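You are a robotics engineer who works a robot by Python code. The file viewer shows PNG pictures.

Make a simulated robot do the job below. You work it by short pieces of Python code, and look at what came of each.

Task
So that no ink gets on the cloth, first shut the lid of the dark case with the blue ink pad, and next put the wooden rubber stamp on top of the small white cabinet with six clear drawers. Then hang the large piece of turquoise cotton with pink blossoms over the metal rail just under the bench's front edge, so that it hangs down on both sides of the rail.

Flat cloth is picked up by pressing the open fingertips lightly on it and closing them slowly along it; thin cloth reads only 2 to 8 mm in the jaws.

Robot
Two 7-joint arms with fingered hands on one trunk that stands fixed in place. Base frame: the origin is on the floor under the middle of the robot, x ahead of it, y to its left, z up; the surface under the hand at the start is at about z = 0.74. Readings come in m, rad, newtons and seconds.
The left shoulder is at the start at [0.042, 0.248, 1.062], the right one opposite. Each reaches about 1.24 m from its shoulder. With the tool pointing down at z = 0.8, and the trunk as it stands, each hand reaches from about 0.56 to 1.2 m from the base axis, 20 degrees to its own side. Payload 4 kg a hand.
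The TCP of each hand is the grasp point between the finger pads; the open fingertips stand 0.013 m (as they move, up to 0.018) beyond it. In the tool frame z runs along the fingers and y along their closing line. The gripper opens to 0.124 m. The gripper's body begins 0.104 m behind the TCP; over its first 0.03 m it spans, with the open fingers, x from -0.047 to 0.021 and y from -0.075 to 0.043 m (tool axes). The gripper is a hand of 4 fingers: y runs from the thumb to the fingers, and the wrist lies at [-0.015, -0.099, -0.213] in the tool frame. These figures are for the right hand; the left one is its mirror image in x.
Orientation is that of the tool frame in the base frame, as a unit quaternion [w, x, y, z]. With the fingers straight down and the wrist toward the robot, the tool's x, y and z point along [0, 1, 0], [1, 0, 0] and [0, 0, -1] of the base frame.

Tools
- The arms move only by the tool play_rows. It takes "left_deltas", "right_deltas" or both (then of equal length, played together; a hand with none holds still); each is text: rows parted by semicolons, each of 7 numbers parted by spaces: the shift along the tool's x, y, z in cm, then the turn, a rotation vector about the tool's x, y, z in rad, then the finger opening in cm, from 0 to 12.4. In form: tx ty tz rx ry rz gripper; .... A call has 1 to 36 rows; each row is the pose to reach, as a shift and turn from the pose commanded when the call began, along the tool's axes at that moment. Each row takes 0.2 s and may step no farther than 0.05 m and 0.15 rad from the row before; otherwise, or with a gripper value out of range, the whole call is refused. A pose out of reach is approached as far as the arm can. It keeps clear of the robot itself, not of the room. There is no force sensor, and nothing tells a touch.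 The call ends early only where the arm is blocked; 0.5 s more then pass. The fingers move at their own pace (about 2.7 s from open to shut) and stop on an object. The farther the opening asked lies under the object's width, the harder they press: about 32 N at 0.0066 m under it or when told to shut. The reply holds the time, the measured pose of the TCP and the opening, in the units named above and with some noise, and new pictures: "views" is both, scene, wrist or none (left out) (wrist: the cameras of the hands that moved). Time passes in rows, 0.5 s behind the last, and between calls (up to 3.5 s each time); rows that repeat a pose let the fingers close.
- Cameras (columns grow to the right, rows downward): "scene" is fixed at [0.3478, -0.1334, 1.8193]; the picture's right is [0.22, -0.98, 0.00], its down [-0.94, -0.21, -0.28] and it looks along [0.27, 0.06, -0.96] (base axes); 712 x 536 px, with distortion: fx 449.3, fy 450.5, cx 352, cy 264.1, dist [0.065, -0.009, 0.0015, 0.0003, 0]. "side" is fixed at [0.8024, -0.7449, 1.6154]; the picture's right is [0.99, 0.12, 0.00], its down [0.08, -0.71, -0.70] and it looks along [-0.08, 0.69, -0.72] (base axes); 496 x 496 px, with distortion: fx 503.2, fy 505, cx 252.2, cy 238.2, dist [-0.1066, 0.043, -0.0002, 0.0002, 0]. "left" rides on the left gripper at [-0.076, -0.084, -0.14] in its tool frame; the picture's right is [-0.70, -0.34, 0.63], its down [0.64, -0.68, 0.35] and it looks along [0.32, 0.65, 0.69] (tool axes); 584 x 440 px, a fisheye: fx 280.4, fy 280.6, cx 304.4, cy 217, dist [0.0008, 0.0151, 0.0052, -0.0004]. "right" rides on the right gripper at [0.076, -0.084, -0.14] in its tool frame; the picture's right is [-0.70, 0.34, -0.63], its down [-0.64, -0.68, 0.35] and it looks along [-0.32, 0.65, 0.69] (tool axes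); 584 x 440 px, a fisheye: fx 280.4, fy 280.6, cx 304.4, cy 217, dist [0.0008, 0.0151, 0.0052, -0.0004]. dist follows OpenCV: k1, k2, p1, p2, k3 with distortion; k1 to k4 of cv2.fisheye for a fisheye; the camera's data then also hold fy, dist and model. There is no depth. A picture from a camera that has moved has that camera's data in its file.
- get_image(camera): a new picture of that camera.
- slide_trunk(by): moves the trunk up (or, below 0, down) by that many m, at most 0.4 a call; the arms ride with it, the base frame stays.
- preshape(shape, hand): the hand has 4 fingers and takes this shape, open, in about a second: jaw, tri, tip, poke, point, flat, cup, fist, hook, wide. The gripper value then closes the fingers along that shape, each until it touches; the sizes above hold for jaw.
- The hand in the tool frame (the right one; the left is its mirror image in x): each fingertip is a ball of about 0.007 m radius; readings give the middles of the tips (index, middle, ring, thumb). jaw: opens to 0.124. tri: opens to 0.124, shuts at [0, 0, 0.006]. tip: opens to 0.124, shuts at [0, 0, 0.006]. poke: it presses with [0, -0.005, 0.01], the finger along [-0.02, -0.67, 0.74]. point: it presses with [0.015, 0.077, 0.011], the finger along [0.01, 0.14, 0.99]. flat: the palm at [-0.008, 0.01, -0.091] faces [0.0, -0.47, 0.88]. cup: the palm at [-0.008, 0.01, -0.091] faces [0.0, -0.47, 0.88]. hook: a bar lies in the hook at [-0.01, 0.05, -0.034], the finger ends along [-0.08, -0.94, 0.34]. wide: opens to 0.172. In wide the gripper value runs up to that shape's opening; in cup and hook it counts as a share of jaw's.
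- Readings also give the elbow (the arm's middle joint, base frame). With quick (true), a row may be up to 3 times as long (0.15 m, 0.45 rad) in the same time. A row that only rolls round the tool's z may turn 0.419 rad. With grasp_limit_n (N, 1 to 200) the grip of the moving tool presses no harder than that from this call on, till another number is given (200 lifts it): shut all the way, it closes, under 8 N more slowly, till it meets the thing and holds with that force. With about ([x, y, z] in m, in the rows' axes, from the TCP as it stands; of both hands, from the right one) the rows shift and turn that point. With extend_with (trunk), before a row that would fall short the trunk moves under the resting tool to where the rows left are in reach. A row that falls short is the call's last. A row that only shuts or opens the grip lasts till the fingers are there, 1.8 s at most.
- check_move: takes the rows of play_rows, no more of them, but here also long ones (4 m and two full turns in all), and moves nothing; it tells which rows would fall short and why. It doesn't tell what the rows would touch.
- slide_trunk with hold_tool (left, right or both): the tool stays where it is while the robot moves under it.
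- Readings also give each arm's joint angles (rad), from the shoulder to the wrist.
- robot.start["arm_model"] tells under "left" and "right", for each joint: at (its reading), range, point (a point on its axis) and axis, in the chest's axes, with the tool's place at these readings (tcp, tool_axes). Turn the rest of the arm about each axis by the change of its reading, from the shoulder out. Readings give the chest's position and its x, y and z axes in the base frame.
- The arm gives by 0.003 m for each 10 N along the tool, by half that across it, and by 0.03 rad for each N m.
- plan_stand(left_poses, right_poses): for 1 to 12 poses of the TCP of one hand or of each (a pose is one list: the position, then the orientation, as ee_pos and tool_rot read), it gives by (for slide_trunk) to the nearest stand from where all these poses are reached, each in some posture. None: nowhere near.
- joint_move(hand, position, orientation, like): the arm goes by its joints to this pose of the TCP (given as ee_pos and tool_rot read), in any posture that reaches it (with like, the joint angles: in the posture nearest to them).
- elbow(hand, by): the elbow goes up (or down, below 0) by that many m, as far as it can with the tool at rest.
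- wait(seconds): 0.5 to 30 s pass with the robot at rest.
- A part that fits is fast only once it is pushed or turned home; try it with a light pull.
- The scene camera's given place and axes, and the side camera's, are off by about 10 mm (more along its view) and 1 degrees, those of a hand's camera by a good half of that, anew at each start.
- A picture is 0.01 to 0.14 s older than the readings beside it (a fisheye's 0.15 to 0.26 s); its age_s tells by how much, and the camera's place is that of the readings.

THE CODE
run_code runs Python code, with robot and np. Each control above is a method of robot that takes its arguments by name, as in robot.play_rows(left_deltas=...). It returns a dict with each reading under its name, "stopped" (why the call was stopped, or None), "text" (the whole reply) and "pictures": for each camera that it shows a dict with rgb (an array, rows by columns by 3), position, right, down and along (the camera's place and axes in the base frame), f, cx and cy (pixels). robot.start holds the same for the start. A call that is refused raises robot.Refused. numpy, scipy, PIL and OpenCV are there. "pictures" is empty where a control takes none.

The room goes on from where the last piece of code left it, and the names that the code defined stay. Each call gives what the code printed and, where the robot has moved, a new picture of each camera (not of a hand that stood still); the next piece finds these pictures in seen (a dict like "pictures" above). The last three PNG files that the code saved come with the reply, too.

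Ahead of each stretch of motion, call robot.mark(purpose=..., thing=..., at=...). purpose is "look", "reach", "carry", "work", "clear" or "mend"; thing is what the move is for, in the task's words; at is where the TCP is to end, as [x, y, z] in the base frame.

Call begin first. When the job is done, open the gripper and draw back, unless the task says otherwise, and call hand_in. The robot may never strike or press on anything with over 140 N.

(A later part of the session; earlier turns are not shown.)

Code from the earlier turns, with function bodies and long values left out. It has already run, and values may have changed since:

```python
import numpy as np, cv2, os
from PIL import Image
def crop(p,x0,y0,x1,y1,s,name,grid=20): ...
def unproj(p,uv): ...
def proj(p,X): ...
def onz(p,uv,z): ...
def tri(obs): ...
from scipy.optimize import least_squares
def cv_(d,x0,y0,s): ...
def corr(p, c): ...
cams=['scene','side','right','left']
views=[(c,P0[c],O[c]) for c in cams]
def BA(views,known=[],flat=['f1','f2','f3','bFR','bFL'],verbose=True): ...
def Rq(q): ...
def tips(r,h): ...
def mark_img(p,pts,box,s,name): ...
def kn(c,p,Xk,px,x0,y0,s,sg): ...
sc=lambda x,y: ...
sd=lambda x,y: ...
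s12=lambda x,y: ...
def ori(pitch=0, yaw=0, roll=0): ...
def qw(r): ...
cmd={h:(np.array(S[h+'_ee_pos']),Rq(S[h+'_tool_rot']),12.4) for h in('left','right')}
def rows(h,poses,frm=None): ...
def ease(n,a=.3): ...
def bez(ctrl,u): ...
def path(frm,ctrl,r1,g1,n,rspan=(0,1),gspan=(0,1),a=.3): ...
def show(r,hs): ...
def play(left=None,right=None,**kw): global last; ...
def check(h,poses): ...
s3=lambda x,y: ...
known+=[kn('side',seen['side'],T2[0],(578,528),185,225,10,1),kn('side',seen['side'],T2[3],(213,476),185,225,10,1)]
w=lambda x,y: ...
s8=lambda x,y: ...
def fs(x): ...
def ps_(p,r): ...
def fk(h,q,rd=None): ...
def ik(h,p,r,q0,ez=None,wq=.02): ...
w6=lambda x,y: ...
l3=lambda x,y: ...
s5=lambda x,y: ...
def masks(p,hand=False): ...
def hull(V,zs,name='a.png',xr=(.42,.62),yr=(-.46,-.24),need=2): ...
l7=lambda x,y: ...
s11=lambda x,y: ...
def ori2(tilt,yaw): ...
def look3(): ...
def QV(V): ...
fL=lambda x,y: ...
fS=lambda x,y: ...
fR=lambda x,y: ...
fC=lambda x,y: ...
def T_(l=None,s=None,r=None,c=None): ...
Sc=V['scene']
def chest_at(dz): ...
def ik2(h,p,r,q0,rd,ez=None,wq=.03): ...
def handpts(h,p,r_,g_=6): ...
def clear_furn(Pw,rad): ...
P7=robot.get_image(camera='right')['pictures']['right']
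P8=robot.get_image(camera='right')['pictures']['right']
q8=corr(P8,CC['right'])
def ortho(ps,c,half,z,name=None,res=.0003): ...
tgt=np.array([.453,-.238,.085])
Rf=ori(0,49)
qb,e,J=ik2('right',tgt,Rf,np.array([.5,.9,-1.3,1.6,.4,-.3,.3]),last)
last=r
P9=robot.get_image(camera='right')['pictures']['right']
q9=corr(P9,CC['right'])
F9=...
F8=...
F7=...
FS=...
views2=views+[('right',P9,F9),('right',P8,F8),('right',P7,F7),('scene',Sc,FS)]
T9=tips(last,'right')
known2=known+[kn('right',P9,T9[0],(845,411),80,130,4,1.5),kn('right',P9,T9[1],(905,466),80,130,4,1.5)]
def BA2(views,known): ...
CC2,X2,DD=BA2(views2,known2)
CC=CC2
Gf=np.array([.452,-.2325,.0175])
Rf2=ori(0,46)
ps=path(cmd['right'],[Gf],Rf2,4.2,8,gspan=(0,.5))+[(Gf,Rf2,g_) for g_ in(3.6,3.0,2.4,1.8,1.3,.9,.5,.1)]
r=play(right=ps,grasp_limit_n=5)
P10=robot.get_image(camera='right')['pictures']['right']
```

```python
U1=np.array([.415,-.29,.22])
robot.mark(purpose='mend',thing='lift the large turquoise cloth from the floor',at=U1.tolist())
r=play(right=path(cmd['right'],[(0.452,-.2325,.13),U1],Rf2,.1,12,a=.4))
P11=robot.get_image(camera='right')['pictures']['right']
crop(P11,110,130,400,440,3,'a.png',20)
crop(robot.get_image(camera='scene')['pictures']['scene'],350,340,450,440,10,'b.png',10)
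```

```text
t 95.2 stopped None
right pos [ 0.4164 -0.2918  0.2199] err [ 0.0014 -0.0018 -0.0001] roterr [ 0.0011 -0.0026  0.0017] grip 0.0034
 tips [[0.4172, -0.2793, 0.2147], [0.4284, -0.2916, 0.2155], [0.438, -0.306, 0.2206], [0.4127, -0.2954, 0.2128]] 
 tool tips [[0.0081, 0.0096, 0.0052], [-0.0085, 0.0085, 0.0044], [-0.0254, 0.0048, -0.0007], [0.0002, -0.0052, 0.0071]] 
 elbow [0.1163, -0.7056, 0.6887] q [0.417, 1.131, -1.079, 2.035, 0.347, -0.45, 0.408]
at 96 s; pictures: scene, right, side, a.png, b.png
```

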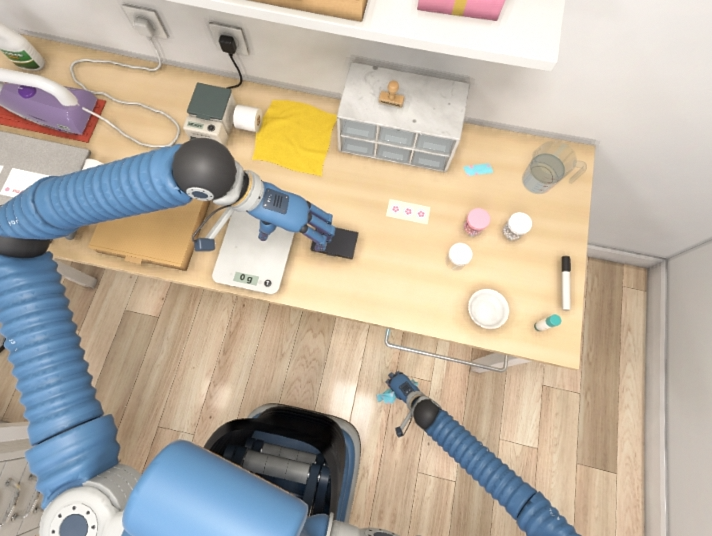

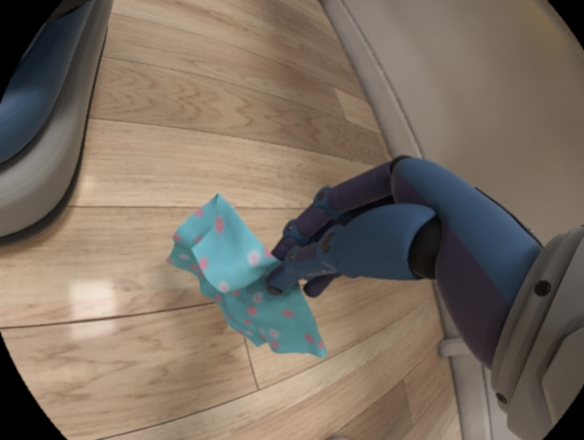

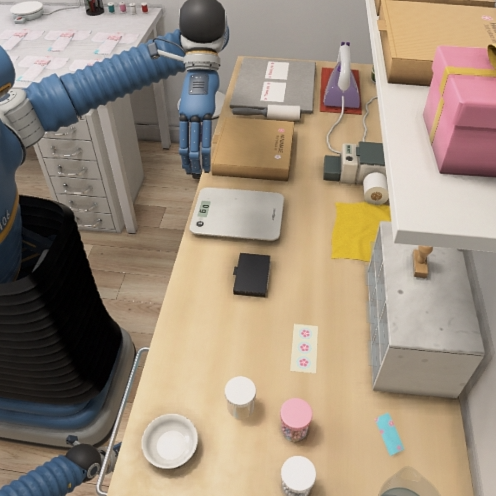

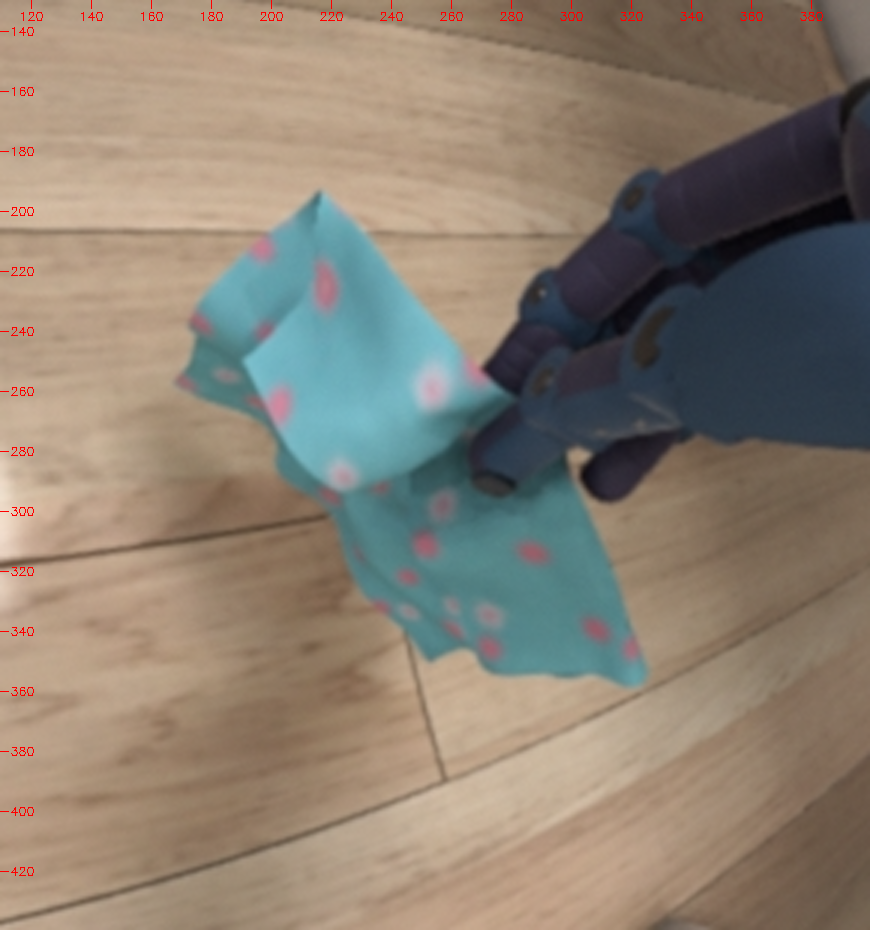

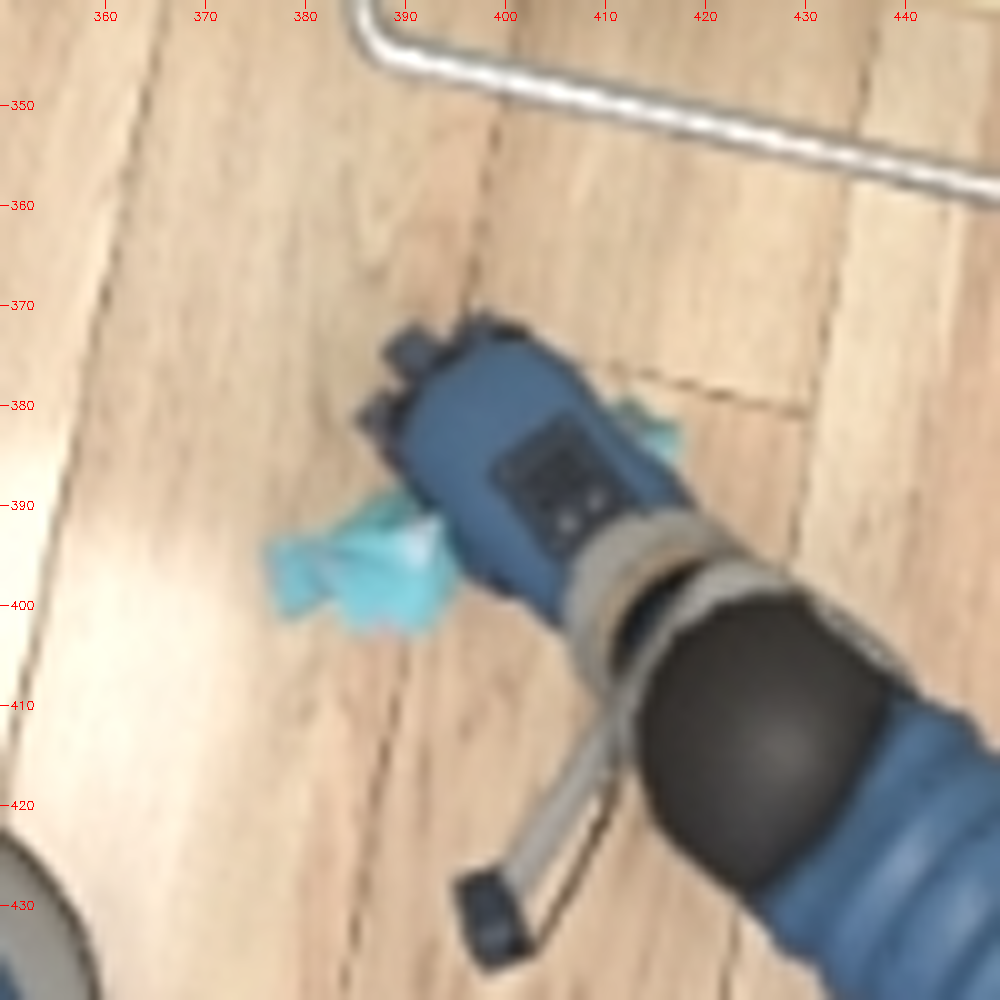

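```python
print('clear',[round(clear_furn(*handpts('right',U1+[0,0,d],Rf2,0)),3) for d in(.1,.2,.28)])
robot.mark(purpose='carry',thing='large turquoise cloth up to the metal rail',at=(U1+[0,0,.28]).tolist())
r=robot.slide_trunk(by=0.28,hold_tool='left');last=r;print(r['text'])
cmd['right']=(np.array(r['right_ee_pos']),Rq(r['right_tool_rot']),.1)
V={c:robot.get_image(camera=c)['pictures'][c] for c in cams};qq=QV(V)
crop(V['right'],110,130,400,440,3,'a.png',20)
crop(V['side'],10,370,150,496,7,'b.png',10)
crop(V['left'],380,80,520,220,7,'c.png',10)
```

```text
clear [np.float64(0.149), np.float64(0.093), np.float64(0.059)]
time_s: 100.9
left_ee_pos: [0.6004, 0.0275, 1.0383]
left_tool_rot: [0.001, 0.999, 0.042, -0.001]
left_grip_width: 0.0906
left_shape: jaw
left_fingertips: [[-0.0085, 0.0524, 0.0052], [0.0087, 0.0514, 0.0048], [0.025, 0.052, 0.0004], [0.0011, -0.0543, 0.0075]]
left_joint angles: [1.477, 0.74, -1.4, 2.004, 1.691, -1.059, -0.264]
left_elbow: [0.4208, 0.573, 1.2002]
right_ee_pos: [0.4159, -0.2909, 0.5002]
right_tool_rot: [0.0, 0.374, 0.928, 0.001]
right_grip_width: 0.0034
right_shape: jaw
right_fingertips: [[0.0081, 0.0096, 0.0052], [-0.0085, 0.0085, 0.0044], [-0.0254, 0.0048, -0.0007], [0.0002, -0.0052, 0.0071]]
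right_joint angles: [0.183, 1.049, -1.047, 1.915, 0.553, -0.457, 0.201]
right_elbow: [0.0773, -0.6832, 0.9586]
trunk travel left (down, up): [-0.395, 0.083]
chest position: [-0.0223, -0.0008, 1.2381]
chest axes: [[0.9998, 0.0, -0.0213], [0.0, 1.0, 0.0013], [0.0213, -0.0013, 0.9998]]
at 101 s; pictures: scene, right, side, a.png, b.png, c.png
```

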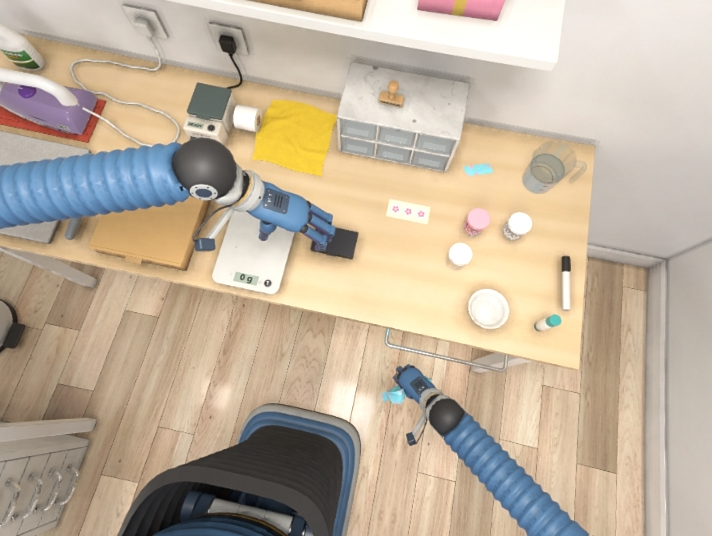

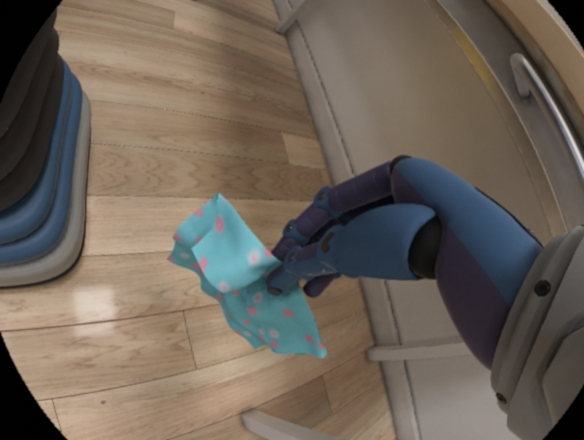

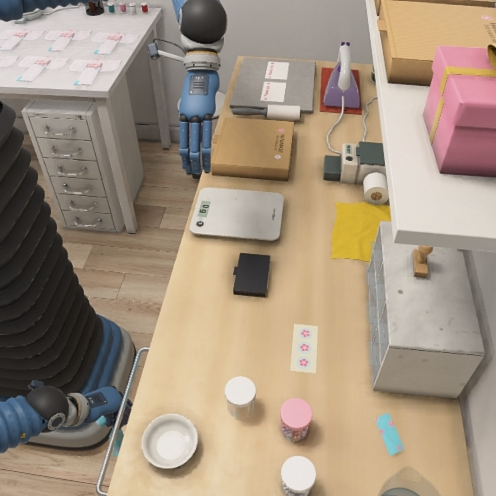

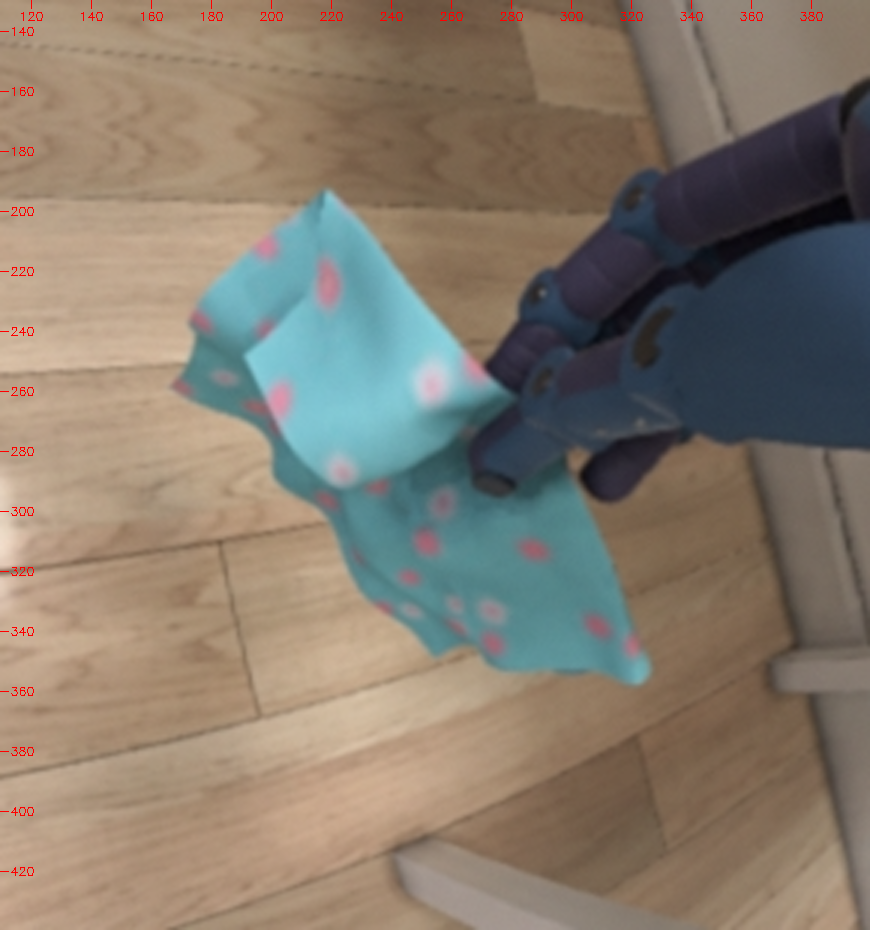

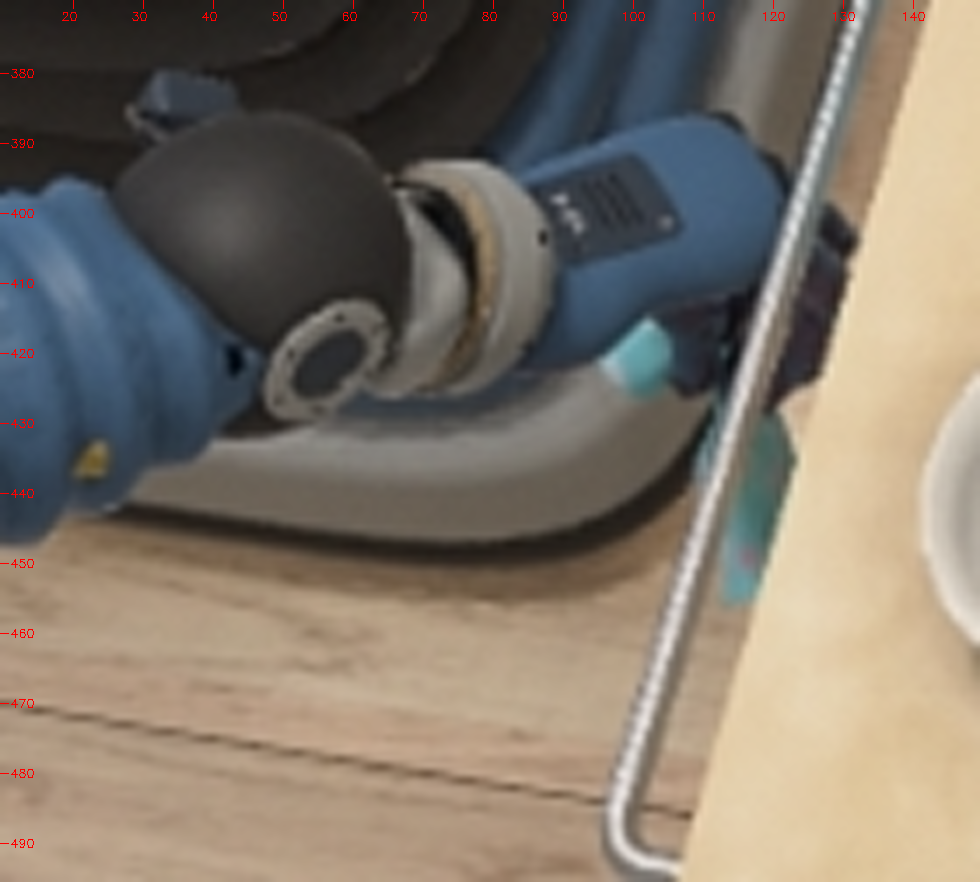

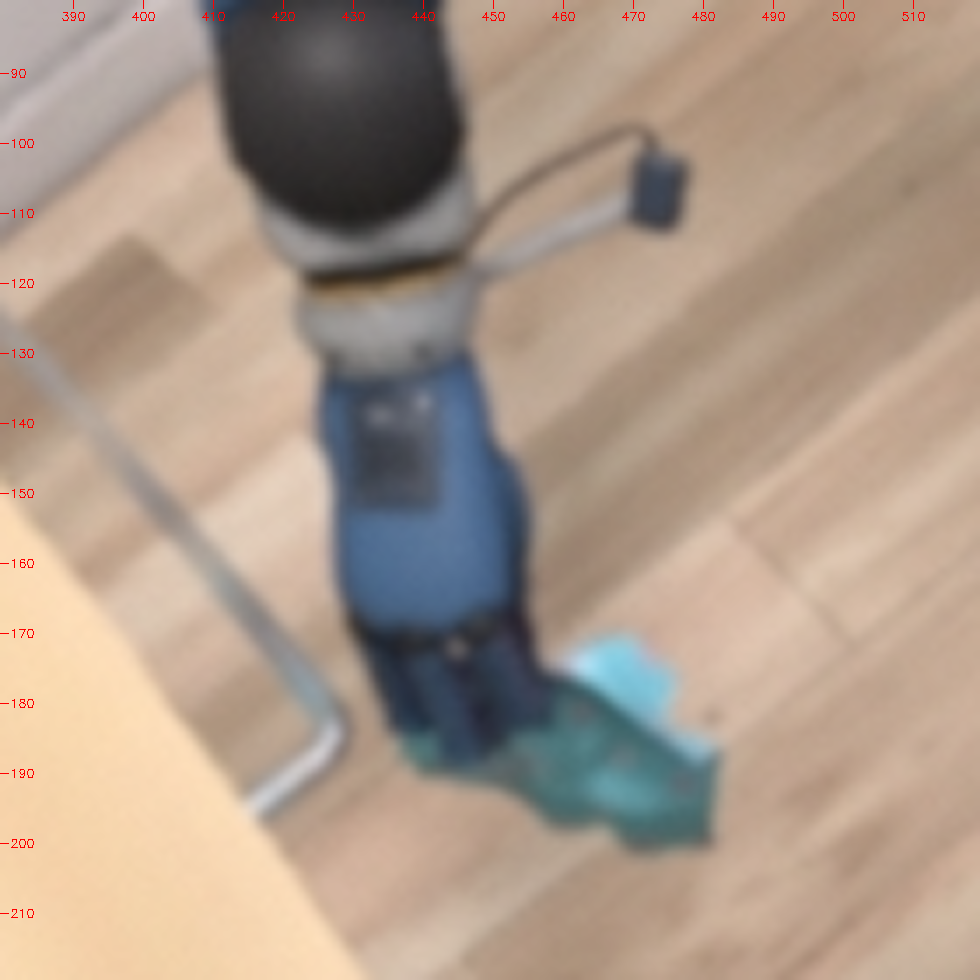

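```python
fr=lambda x,y:(110+x/3-.5,130+y/3-.5);fl=lambda x,y:(380+x/7-.5,80+y/7-.5);fs_=lambda x,y:(10+x/7-.5,370+y/7-.5)
pin=np.array(last['right_ee_pos'])
for n,a,b in[('hemL',(169,385),(712,843)),('hemL2',(169,385),(640,850)),('sideL',(190,322),(712,843)),('ridgeL',(326,190),(720,748)),('flapL',(247,356),(676,683)),('flapfold',(345,485),(625,637)),('hemR',(438,655),(400,745)),('hemmid',(275,470),(560,826))]:
    Xx,e=tri([(qq['right'],fr(*a)),(qq['left'],fl(*b))]);print(n,Xx-pin,round(np.linalg.norm(Xx-pin),3),e)
Xx,e=tri([(qq['right'],fr(645,680)),(qq['side'],fs_(738,603))]);print('ridgeR',Xx-pin,e)
for z in(.355,.37):print(z,onz(qq['right'],[fr(169,385),fr(265,432),fr(275,470),fr(330,515),fr(365,590),fr(438,655)],z)-pin)
```

```text
hemL [-0.0395  0.0479 -0.1422] 0.155 [array([0.9, 0.5]), array([ 0.3, -0. ])]
hemL2 [-0.0258  0.0394 -0.14  ] 0.148 [array([14.8,  7. ]), array([ 5.5, -0.6])]
sideL [-0.0358  0.0612 -0.113 ] 0.133 [array([2.4, 1.3]), array([ 0.9, -0.1])]
ridgeL [-0.0369  0.0687 -0.0143] 0.079 [array([-8.5, -5.6]), array([-2.6,  0. ])]
flapL [-0.0496  0.0315 -0.0318] 0.067 [array([-0.8, -0.5]), array([-0.2, -0. ])]
flapfold [-0.0411  0.003  -0.0199] 0.046 [array([-8.2, -5.8]), array([-2.2, -0.5])]
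hemR [ 0.0412 -0.0707 -0.1274] 0.151 [array([6.8, 5. ]), array([2.6, 1.1])]
hemmid [ 0.0019  0.0068 -0.1368] 0.137 [array([9.7, 5.6]), array([3.7, 0.3])]
ridgeR [ 0.0319 -0.0696 -0.0195] [array([-0.7,  2.9]), array([ 0.7, -0.9])]
0.355 [[-0.0397  0.0491 -0.1452]
 [-0.006   0.0291 -0.1452]
 [-0.0048  0.0149 -0.1452]
 [ 0.0133 -0.0045 -0.1452]
 [ 0.0205 -0.0346 -0.1452]
 [ 0.0442 -0.0663 -0.1452]]
0.37 [[-0.0435  0.046  -0.1302]
 [-0.0115  0.027  -0.1302]
 [-0.0104  0.0135 -0.1302]
 [ 0.0067 -0.0049 -0.1302]
 [ 0.0137 -0.0334 -0.1302]
 [ 0.0361 -0.0635 -0.1302]]
at 101 s; pictures: none, as the robot has not moved
```

```python
A1=np.array([.514,-.342,.868]);Ra=ori(0,10)
ps=path(cmd['right'],[(0.34,-0.42,0.58),(0.34,-0.52,0.90),(0.43,-0.42,0.905),A1],Ra,.1,26,rspan=(.5,.97),a=.25)
q=np.array(last['right_joint angles'])
for p,r_,g_ in ps:
    q,e,J=ik2('right',p,r_,q,last)
    cl=p+(r_*Rf2.inv()).apply(np.array([[-.04,.048,-.145],[.042,-.066,-.145],[.03,-.07,-.02],[.035,-.07,-.08]]))
    print(p,'hand %.3f cloth %.3f'%(clear_furn(*handpts('right',p,r_,0)),clear_furn(cl,0)),q.round(2),round(e,3))
L=[((0.514,-.342,.76),Ra),((0.48,-.342,.735),ori(10,10)),((0.45,-.342,.70),ori(20,10)),((0.445,-.342,.68),ori(25,10)),((0.40,-.40,.74),ori(15,20))]
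print(robot.check_move(right_deltas=rows('right',ps+[(p,r_,.1) for p,r_ in L]))['text'])
```

```text
[ 0.4144 -0.2935  0.5019] hand 0.060 cloth 0.203 [ 0.19  1.05 -1.06  1.9   0.58 -0.45  0.19] 0.0
[ 0.4111 -0.2993  0.5058] hand 0.063 cloth 0.200 [ 0.19  1.07 -1.06  1.91  0.58 -0.44  0.19] 0.0
[ 0.4063 -0.3079  0.5124] hand 0.067 cloth 0.195 [ 0.18  1.09 -1.06  1.93  0.59 -0.43  0.19] 0.0
[ 0.4003 -0.3191  0.5222] hand 0.063 cloth 0.187 [ 0.18  1.13 -1.05  1.95  0.59 -0.42  0.2 ] 0.0
[ 0.3937 -0.3326  0.5358] hand 0.056 cloth 0.177 [ 0.17  1.17 -1.05  1.98  0.6  -0.4   0.2 ] 0.0
[ 0.3867 -0.3478  0.5537] hand 0.049 cloth 0.164 [ 0.16  1.22 -1.04  2.01  0.62 -0.39  0.21] 0.0
[ 0.3801 -0.364   0.5758] hand 0.045 cloth 0.148 [ 0.16  1.28 -1.04  2.05  0.64 -0.37  0.21] 0.0
[ 0.3747 -0.3791  0.5996] hand 0.049 cloth 0.133 [ 0.17  1.34 -1.04  2.09  0.67 -0.35  0.21] 0.0
[ 0.3706 -0.3929  0.6245] hand 0.059 cloth 0.118 [ 0.17  1.41 -1.04  2.13  0.71 -0.33  0.21] 0.0
[ 0.3678 -0.4053  0.6502] hand 0.064 cloth 0.106 [ 0.19  1.47 -1.04  2.16  0.76 -0.32  0.19] 0.0
[ 0.3663 -0.4165  0.6766] hand 0.072 cloth 0.098 [ 0.2   1.52 -1.04  2.19  0.83 -0.3   0.15] 0.0
[ 0.3661 -0.4262  0.7036] hand 0.086 cloth 0.095 [ 0.21  1.58 -1.02  2.22  0.92 -0.29  0.1 ] 0.0
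[ 0.3675 -0.4342  0.7311] hand 0.103 cloth 0.094 [ 0.21  1.63 -1.    2.25  1.02 -0.28  0.04] 0.0
[ 0.3708 -0.4404  0.7589] hand 0.115 cloth 0.091 [ 0.26  1.68 -1.02  2.29  0.95 -0.29  0.19] 0.0
[ 0.3762 -0.4441  0.7869] hand 0.126 cloth 0.092 [ 0.31  1.72 -1.03  2.32  0.9  -0.32  0.32] 0.0
[ 0.3845 -0.4446  0.8143] hand 0.138 cloth 0.081 [ 0.36  1.75 -1.02  2.35  0.88 -0.36  0.43] 0.0
[ 0.3966 -0.4407  0.84  ] hand 0.144 cloth 0.074 [ 0.41  1.76 -1.    2.38  0.88 -0.42  0.52] 0.0
[ 0.413  -0.4312  0.8613] hand 0.149 cloth 0.068 [ 0.45  1.74 -0.96  2.4   0.88 -0.52  0.6 ] 0.0
[ 0.433  -0.4162  0.8753] hand 0.150 cloth 0.064 [ 0.48  1.68 -0.92  2.41  0.86 -0.63  0.69] 0.0
[ 0.4538 -0.3983  0.8809] hand 0.146 cloth 0.058 [ 0.51  1.6  -0.89  2.4   0.83 -0.76  0.77] 0.0
[ 0.4718 -0.3817  0.8807] hand 0.138 cloth 0.052 [ 0.53  1.52 -0.87  2.4   0.8  -0.87  0.83] 0.0
[ 0.4865 -0.3679  0.8779] hand 0.130 cloth 0.044 [ 0.55  1.45 -0.87  2.39  0.77 -0.96  0.88] 0.0
[ 0.4979 -0.3571  0.8744] hand 0.124 cloth 0.036 [ 0.56  1.39 -0.87  2.37  0.74 -1.02  0.92] 0.0
[ 0.5062 -0.3493  0.8713] hand 0.120 cloth 0.028 [ 0.57  1.35 -0.87  2.36  0.72 -1.06  0.93] 0.0
[ 0.5116 -0.3443  0.8691] hand 0.117 cloth 0.023 [ 0.58  1.33 -0.87  2.35  0.72 -1.07  0.92] 0.0
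[ 0.514 -0.342  0.868] hand 0.115 cloth 0.020 [ 0.58  1.32 -0.87  2.35  0.72 -1.08  0.92] 0.0
every row is in reach
right fingertips at the last pose, as now bent (base frame): [[0.406, -0.388, 0.737], [0.411, -0.404, 0.738], [0.412, -0.42, 0.741], [0.396, -0.4, 0.732]]
at 101 s; pictures: scene, side
```

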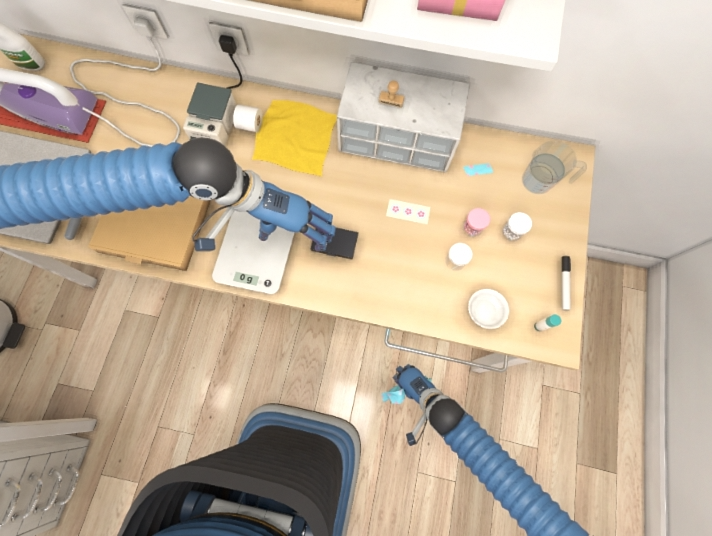

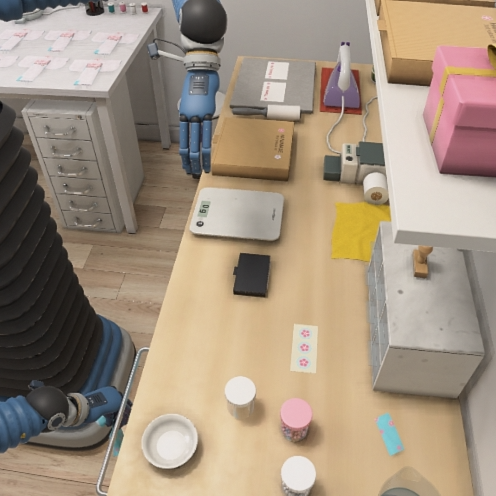

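```python
robot.mark(purpose='carry',thing='large turquoise cloth over the gap behind the metal rail',at=A1.tolist())
r=play(right=ps)
def look4():
    V={c:robot.get_image(camera=c)['pictures'][c] for c in cams}
    crop(V['right'],90,130,400,440,3,'a.png',20)
    crop(V['side'],60,330,190,496,6,'b.png',10)
    crop(V['left'],360,70,480,210,6,'c1.png',10);crop(V['scene'],390,290,530,400,7.6,'c2.png',20)
    a=np.array(Image.open('c1.png'));b=np.array(Image.open('c2.png'));h=min(len(a),len(b));os.remove('c1.png');os.remove('c2.png')
    Image.fromarray(np.concatenate([a[:h],b[:h]],1)).save('c.png')
    return V
V=look4();qq=QV(V)
```

```text
t 107.5 stopped None
right pos [ 0.5125 -0.3394  0.8672] err [-0.0015  0.0026 -0.0008] roterr [ 0.0041  0.0018 -0.0004] grip 0.0035
 tips [[0.5205, -0.3297, 0.862], [0.5223, -0.3463, 0.8628], [0.5211, -0.3635, 0.8672], [0.5073, -0.3401, 0.8601]] 
 tool tips [[0.0081, 0.0096, 0.0052], [-0.0085, 0.0085, 0.0044], [-0.0252, 0.0043, -0.0001], [0.0002, -0.0052, 0.0071]] 
 elbow [0.1157, -0.7449, 1.1183] q [0.546, 1.319, -0.834, 2.367, 0.709, -1.093, 0.925]
at 108 s; pictures: scene, right, side, a.png, b.png, c.png
```

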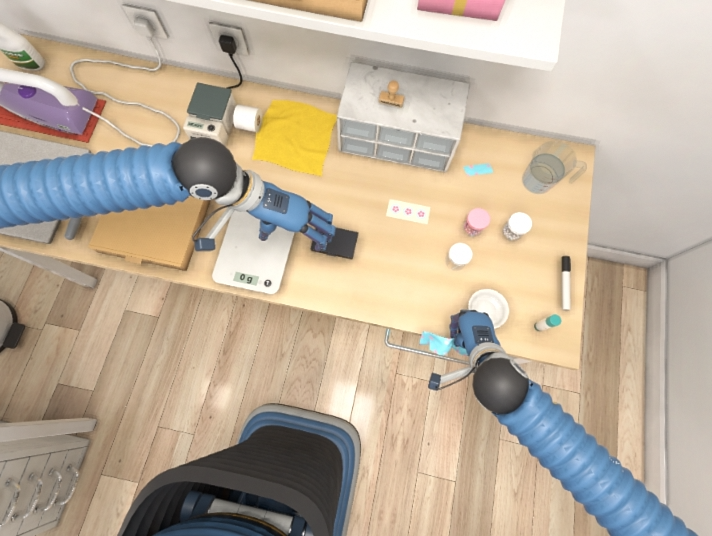

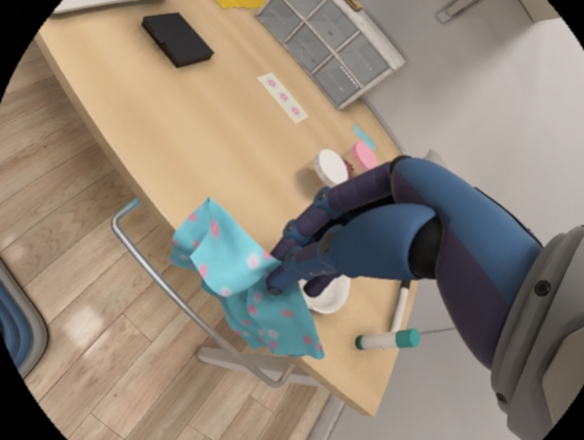

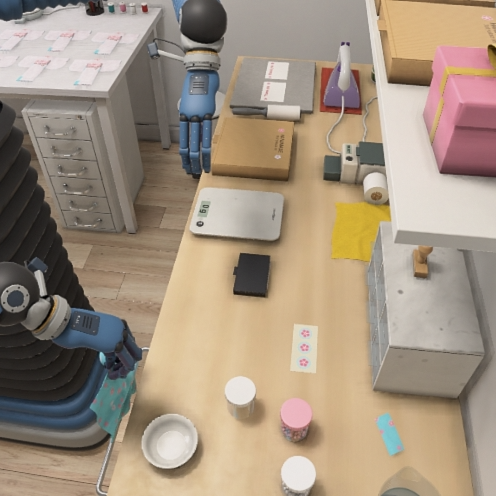

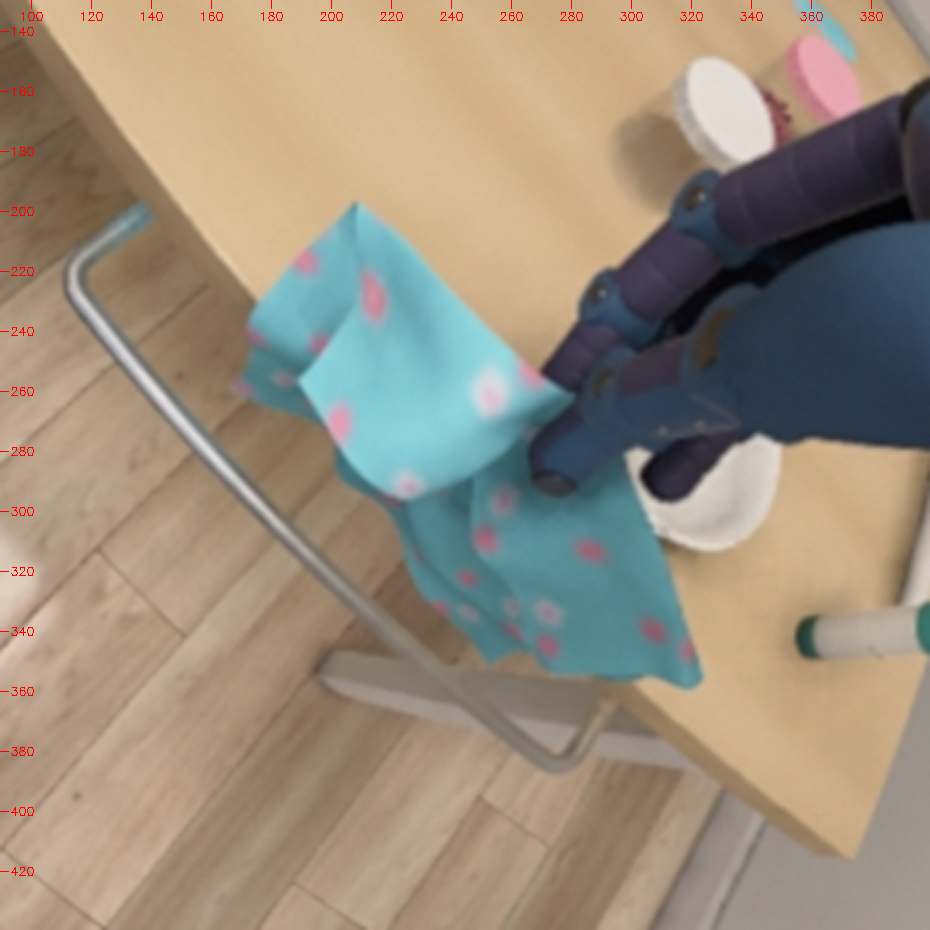

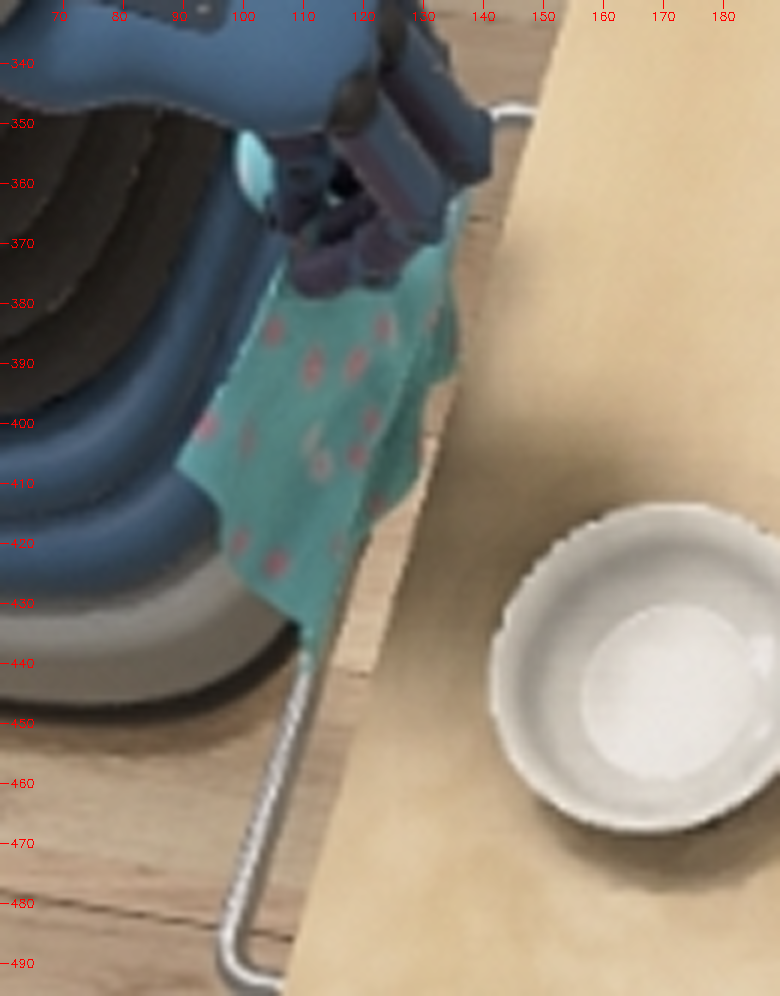

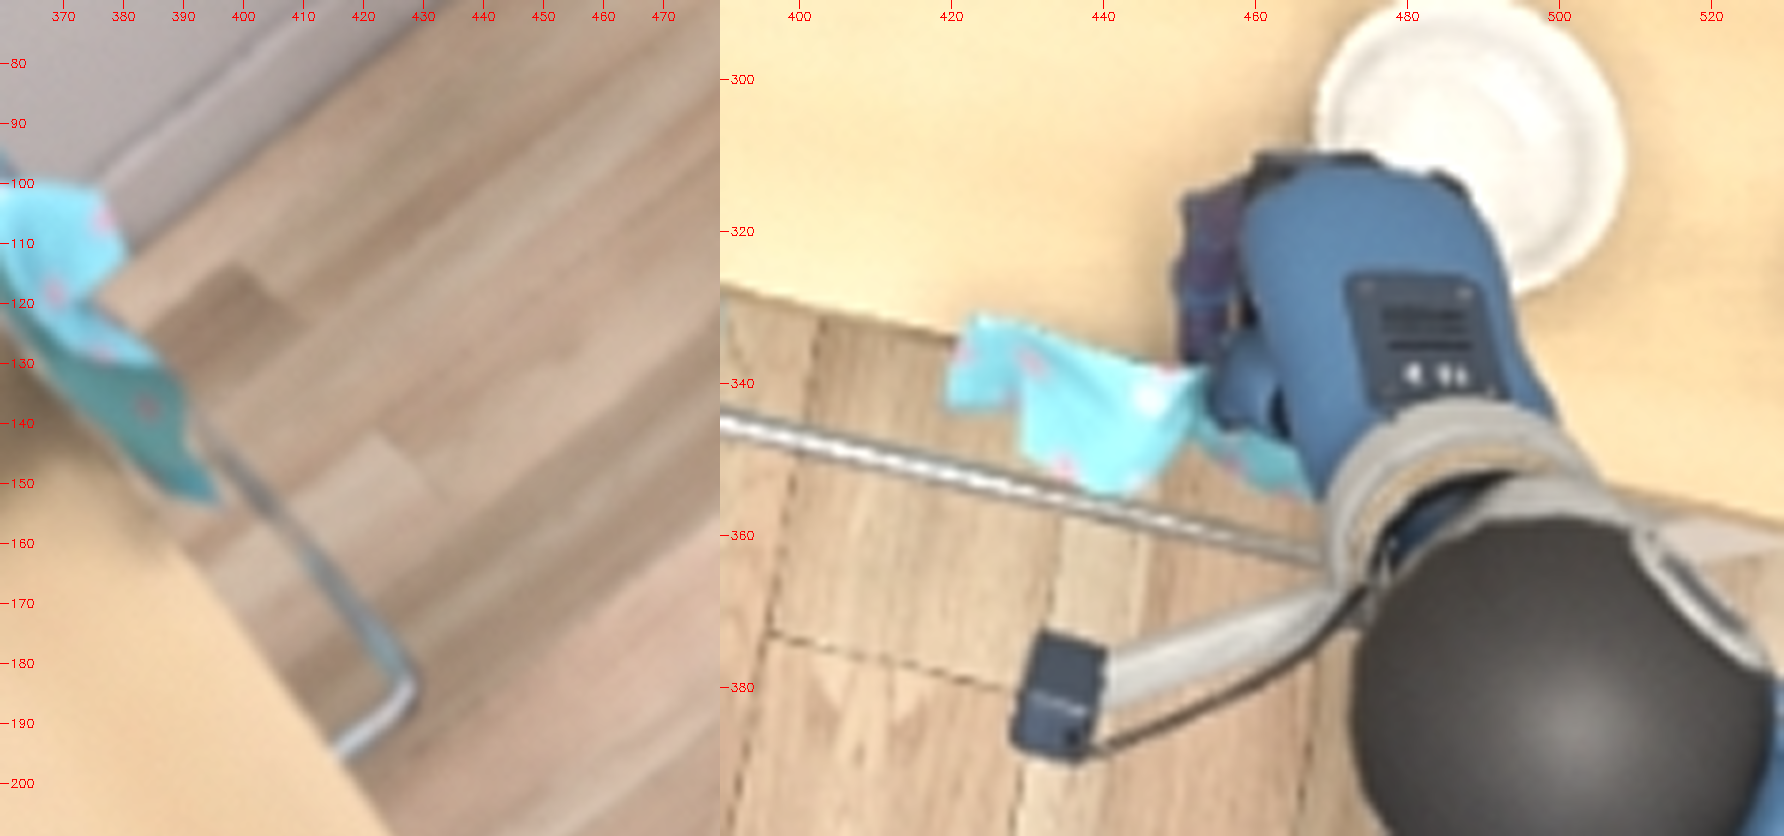

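```python
fR=lambda x,y:(90+x/3-.5,130+y/3-.5);fS=lambda x,y:(60+x/6-.5,330+y/6-.5);fL=lambda x,y:(360+x/6-.5,70+y/6-.5);fC=lambda x,y:(390+(x-720)/7.6-.5,290+y/7.6-.5)
print('hemL',T_(r=(232,390),l=(217,502)))
print('hemR',T_(r=(492,662),s=(305,668)))
print('sideL',T_(r=(247,335),l=(185,375),c=(950,407)))
print('ridgeR',T_(r=(698,683),s=(176,467)))
print('ridgeL',T_(r=(357,203),c=(980,315)))
print('flapL',T_(r=(299,382),l=(128,255),c=(1020,452)))
print('flapfold',T_(r=(420,497),c=(1125,492)))
for z in(.72,.73):print(z,onz(qq['right'],[fR(232,390),fR(325,430),fR(337,470),fR(392,515),fR(425,590),fR(492,662)],z), onz(qq['side'],[fS(455,378),fS(422,470),fS(372,525),fS(305,668)],z))
print('rail',T_(r=(76,282),l=(410,690)),T_(r=(558,765),s=(232,950)))
```

```text
hemL (array([ 0.5076, -0.2791,  0.7318]), [[0.6, -0.1], [1.2, -0.5]])
hemR (array([ 0.5058, -0.4183,  0.7229]), [[-0.3, 0.1], [-0.0, -0.5]])
sideL (array([ 0.4961, -0.2699,  0.8006]), [[-2.0, 0.8], [-2.4, -0.3], [-0.0, 1.2]])
ridgeR (array([ 0.4971, -0.4136,  0.848 ]), [[0.7, -0.3], [0.1, 1.5]])
ridgeL (array([ 0.5181, -0.2672,  0.853 ]), [[-0.3, -0.1], [0.1, -0.0]])
flapL (array([ 0.4843, -0.2873,  0.8365]), [[-1.0, 0.3], [-2.6, -0.2], [0.3, 0.4]])
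flapfold (array([ 0.4748, -0.3148,  0.8707]), [[-3.4, -5.1], [1.5, 0.8]])
0.72 [[ 0.5101 -0.2785  0.72  ]
 [ 0.5266 -0.3123  0.72  ]
 [ 0.5191 -0.3256  0.72  ]
 [ 0.5223 -0.3523  0.72  ]
 [ 0.5098 -0.3805  0.72  ]
 [ 0.5063 -0.42    0.72  ]] [[ 0.5248 -0.3182  0.72  ]
 [ 0.523  -0.3502  0.72  ]
 [ 0.5125 -0.37    0.72  ]
 [ 0.5053 -0.417   0.72  ]]
0.73 [[ 0.5069 -0.2786  0.73  ]
 [ 0.5228 -0.3113  0.73  ]
 [ 0.5156 -0.3242  0.73  ]
 [ 0.5186 -0.3499  0.73  ]
 [ 0.5066 -0.3772  0.73  ]
 [ 0.5032 -0.4154  0.73  ]] [[ 0.5279 -0.3229  0.73  ]
 [ 0.5261 -0.3545  0.73  ]
 [ 0.5157 -0.3741  0.73  ]
 [ 0.5086 -0.4205  0.73  ]]
rail (array([ 0.4982, -0.2045,  0.6842]), [[-0.9, 0.3], [-1.5, 0.6]]) (array([ 0.4984, -0.491 ,  0.6877]), [[0.0, -0.0], [0.0, 0.0]])
at 108 s; pictures: none, as the robot has not moved
```

```python
RC=np.array([.4965,.6875])
tp=[(.517,.859),(.519,.851),(.5205,.838),(.5205,.821),(.519,.803),(.515,.785),(.510,.768),(.504,.753),(.497,.742)]
for ph,rr_ in[(12,.0495),(26,.0475),(42,.0465),(58,.046),(73,.0455),(86,.045),(95,.045),(100,.045)]:
    tp.append(RC+rr_*np.array([-np.sin(np.radians(ph)),np.cos(np.radians(ph))]))
pit=np.interp(np.arange(len(tp)),[0,3,8,14,16],[0,0,9,19,20])
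ps=[]
for t,pt in zip(tp,pit):
    r_=ori2(pt,10);ps.append((np.array([t[0],-.344,t[1]])-r_.apply([0,.001,.0055]),r_,.1))
print([round(clear_furn(*handpts('right',p,r_,0)),3) for p,r_,_ in ps])
t=robot.check_move(right_deltas=rows('right',ps))['text'];print(t);assert t.startswith('every')
robot.mark(purpose='work',thing='hang the large turquoise cloth over the metal rail',at=ps[-1][0].tolist())
r=play(right=ps)
V=look4();qq=QV(V)
```

```text
[np.float64(0.112), np.float64(0.104), np.float64(0.091), np.float64(0.074), np.float64(0.056), np.float64(0.039), np.float64(0.025), np.float64(0.018), np.float64(0.017), np.float64(0.027), np.float64(0.037), np.float64(0.035), np.float64(0.033), np.float64(0.031), np.float64(0.027), np.float64(0.025), np.float64(0.023)]
every row is in reach
right fingertips at the last pose, as now bent (base frame): [[0.457, -0.333, 0.682], [0.46, -0.35, 0.684], [0.456, -0.367, 0.687], [0.446, -0.344, 0.676]]
t 111.8 stopped None
right pos [ 0.4484 -0.3434  0.6845] err [-0.001   0.0008 -0.    ] roterr [ 0.0007  0.0054 -0.0035] grip 0.0035
 tips [[0.4578, -0.3338, 0.6823], [0.4591, -0.3503, 0.6837], [0.4564, -0.3675, 0.6875], [0.4459, -0.3441, 0.6761]] 
 tool tips [[0.0081, 0.0096, 0.0052], [-0.0085, 0.0085, 0.0044], [-0.0252, 0.0043, -0.0001], [0.0002, -0.0052, 0.0071]] 
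 elbow [0.0375, -0.737, 1.0535] q [0.024, 1.265, -0.89, 2.278, -0.407, -0.822, 1.485]
at 112 s; pictures: scene, right, side, a.png, b.png, c.png
```

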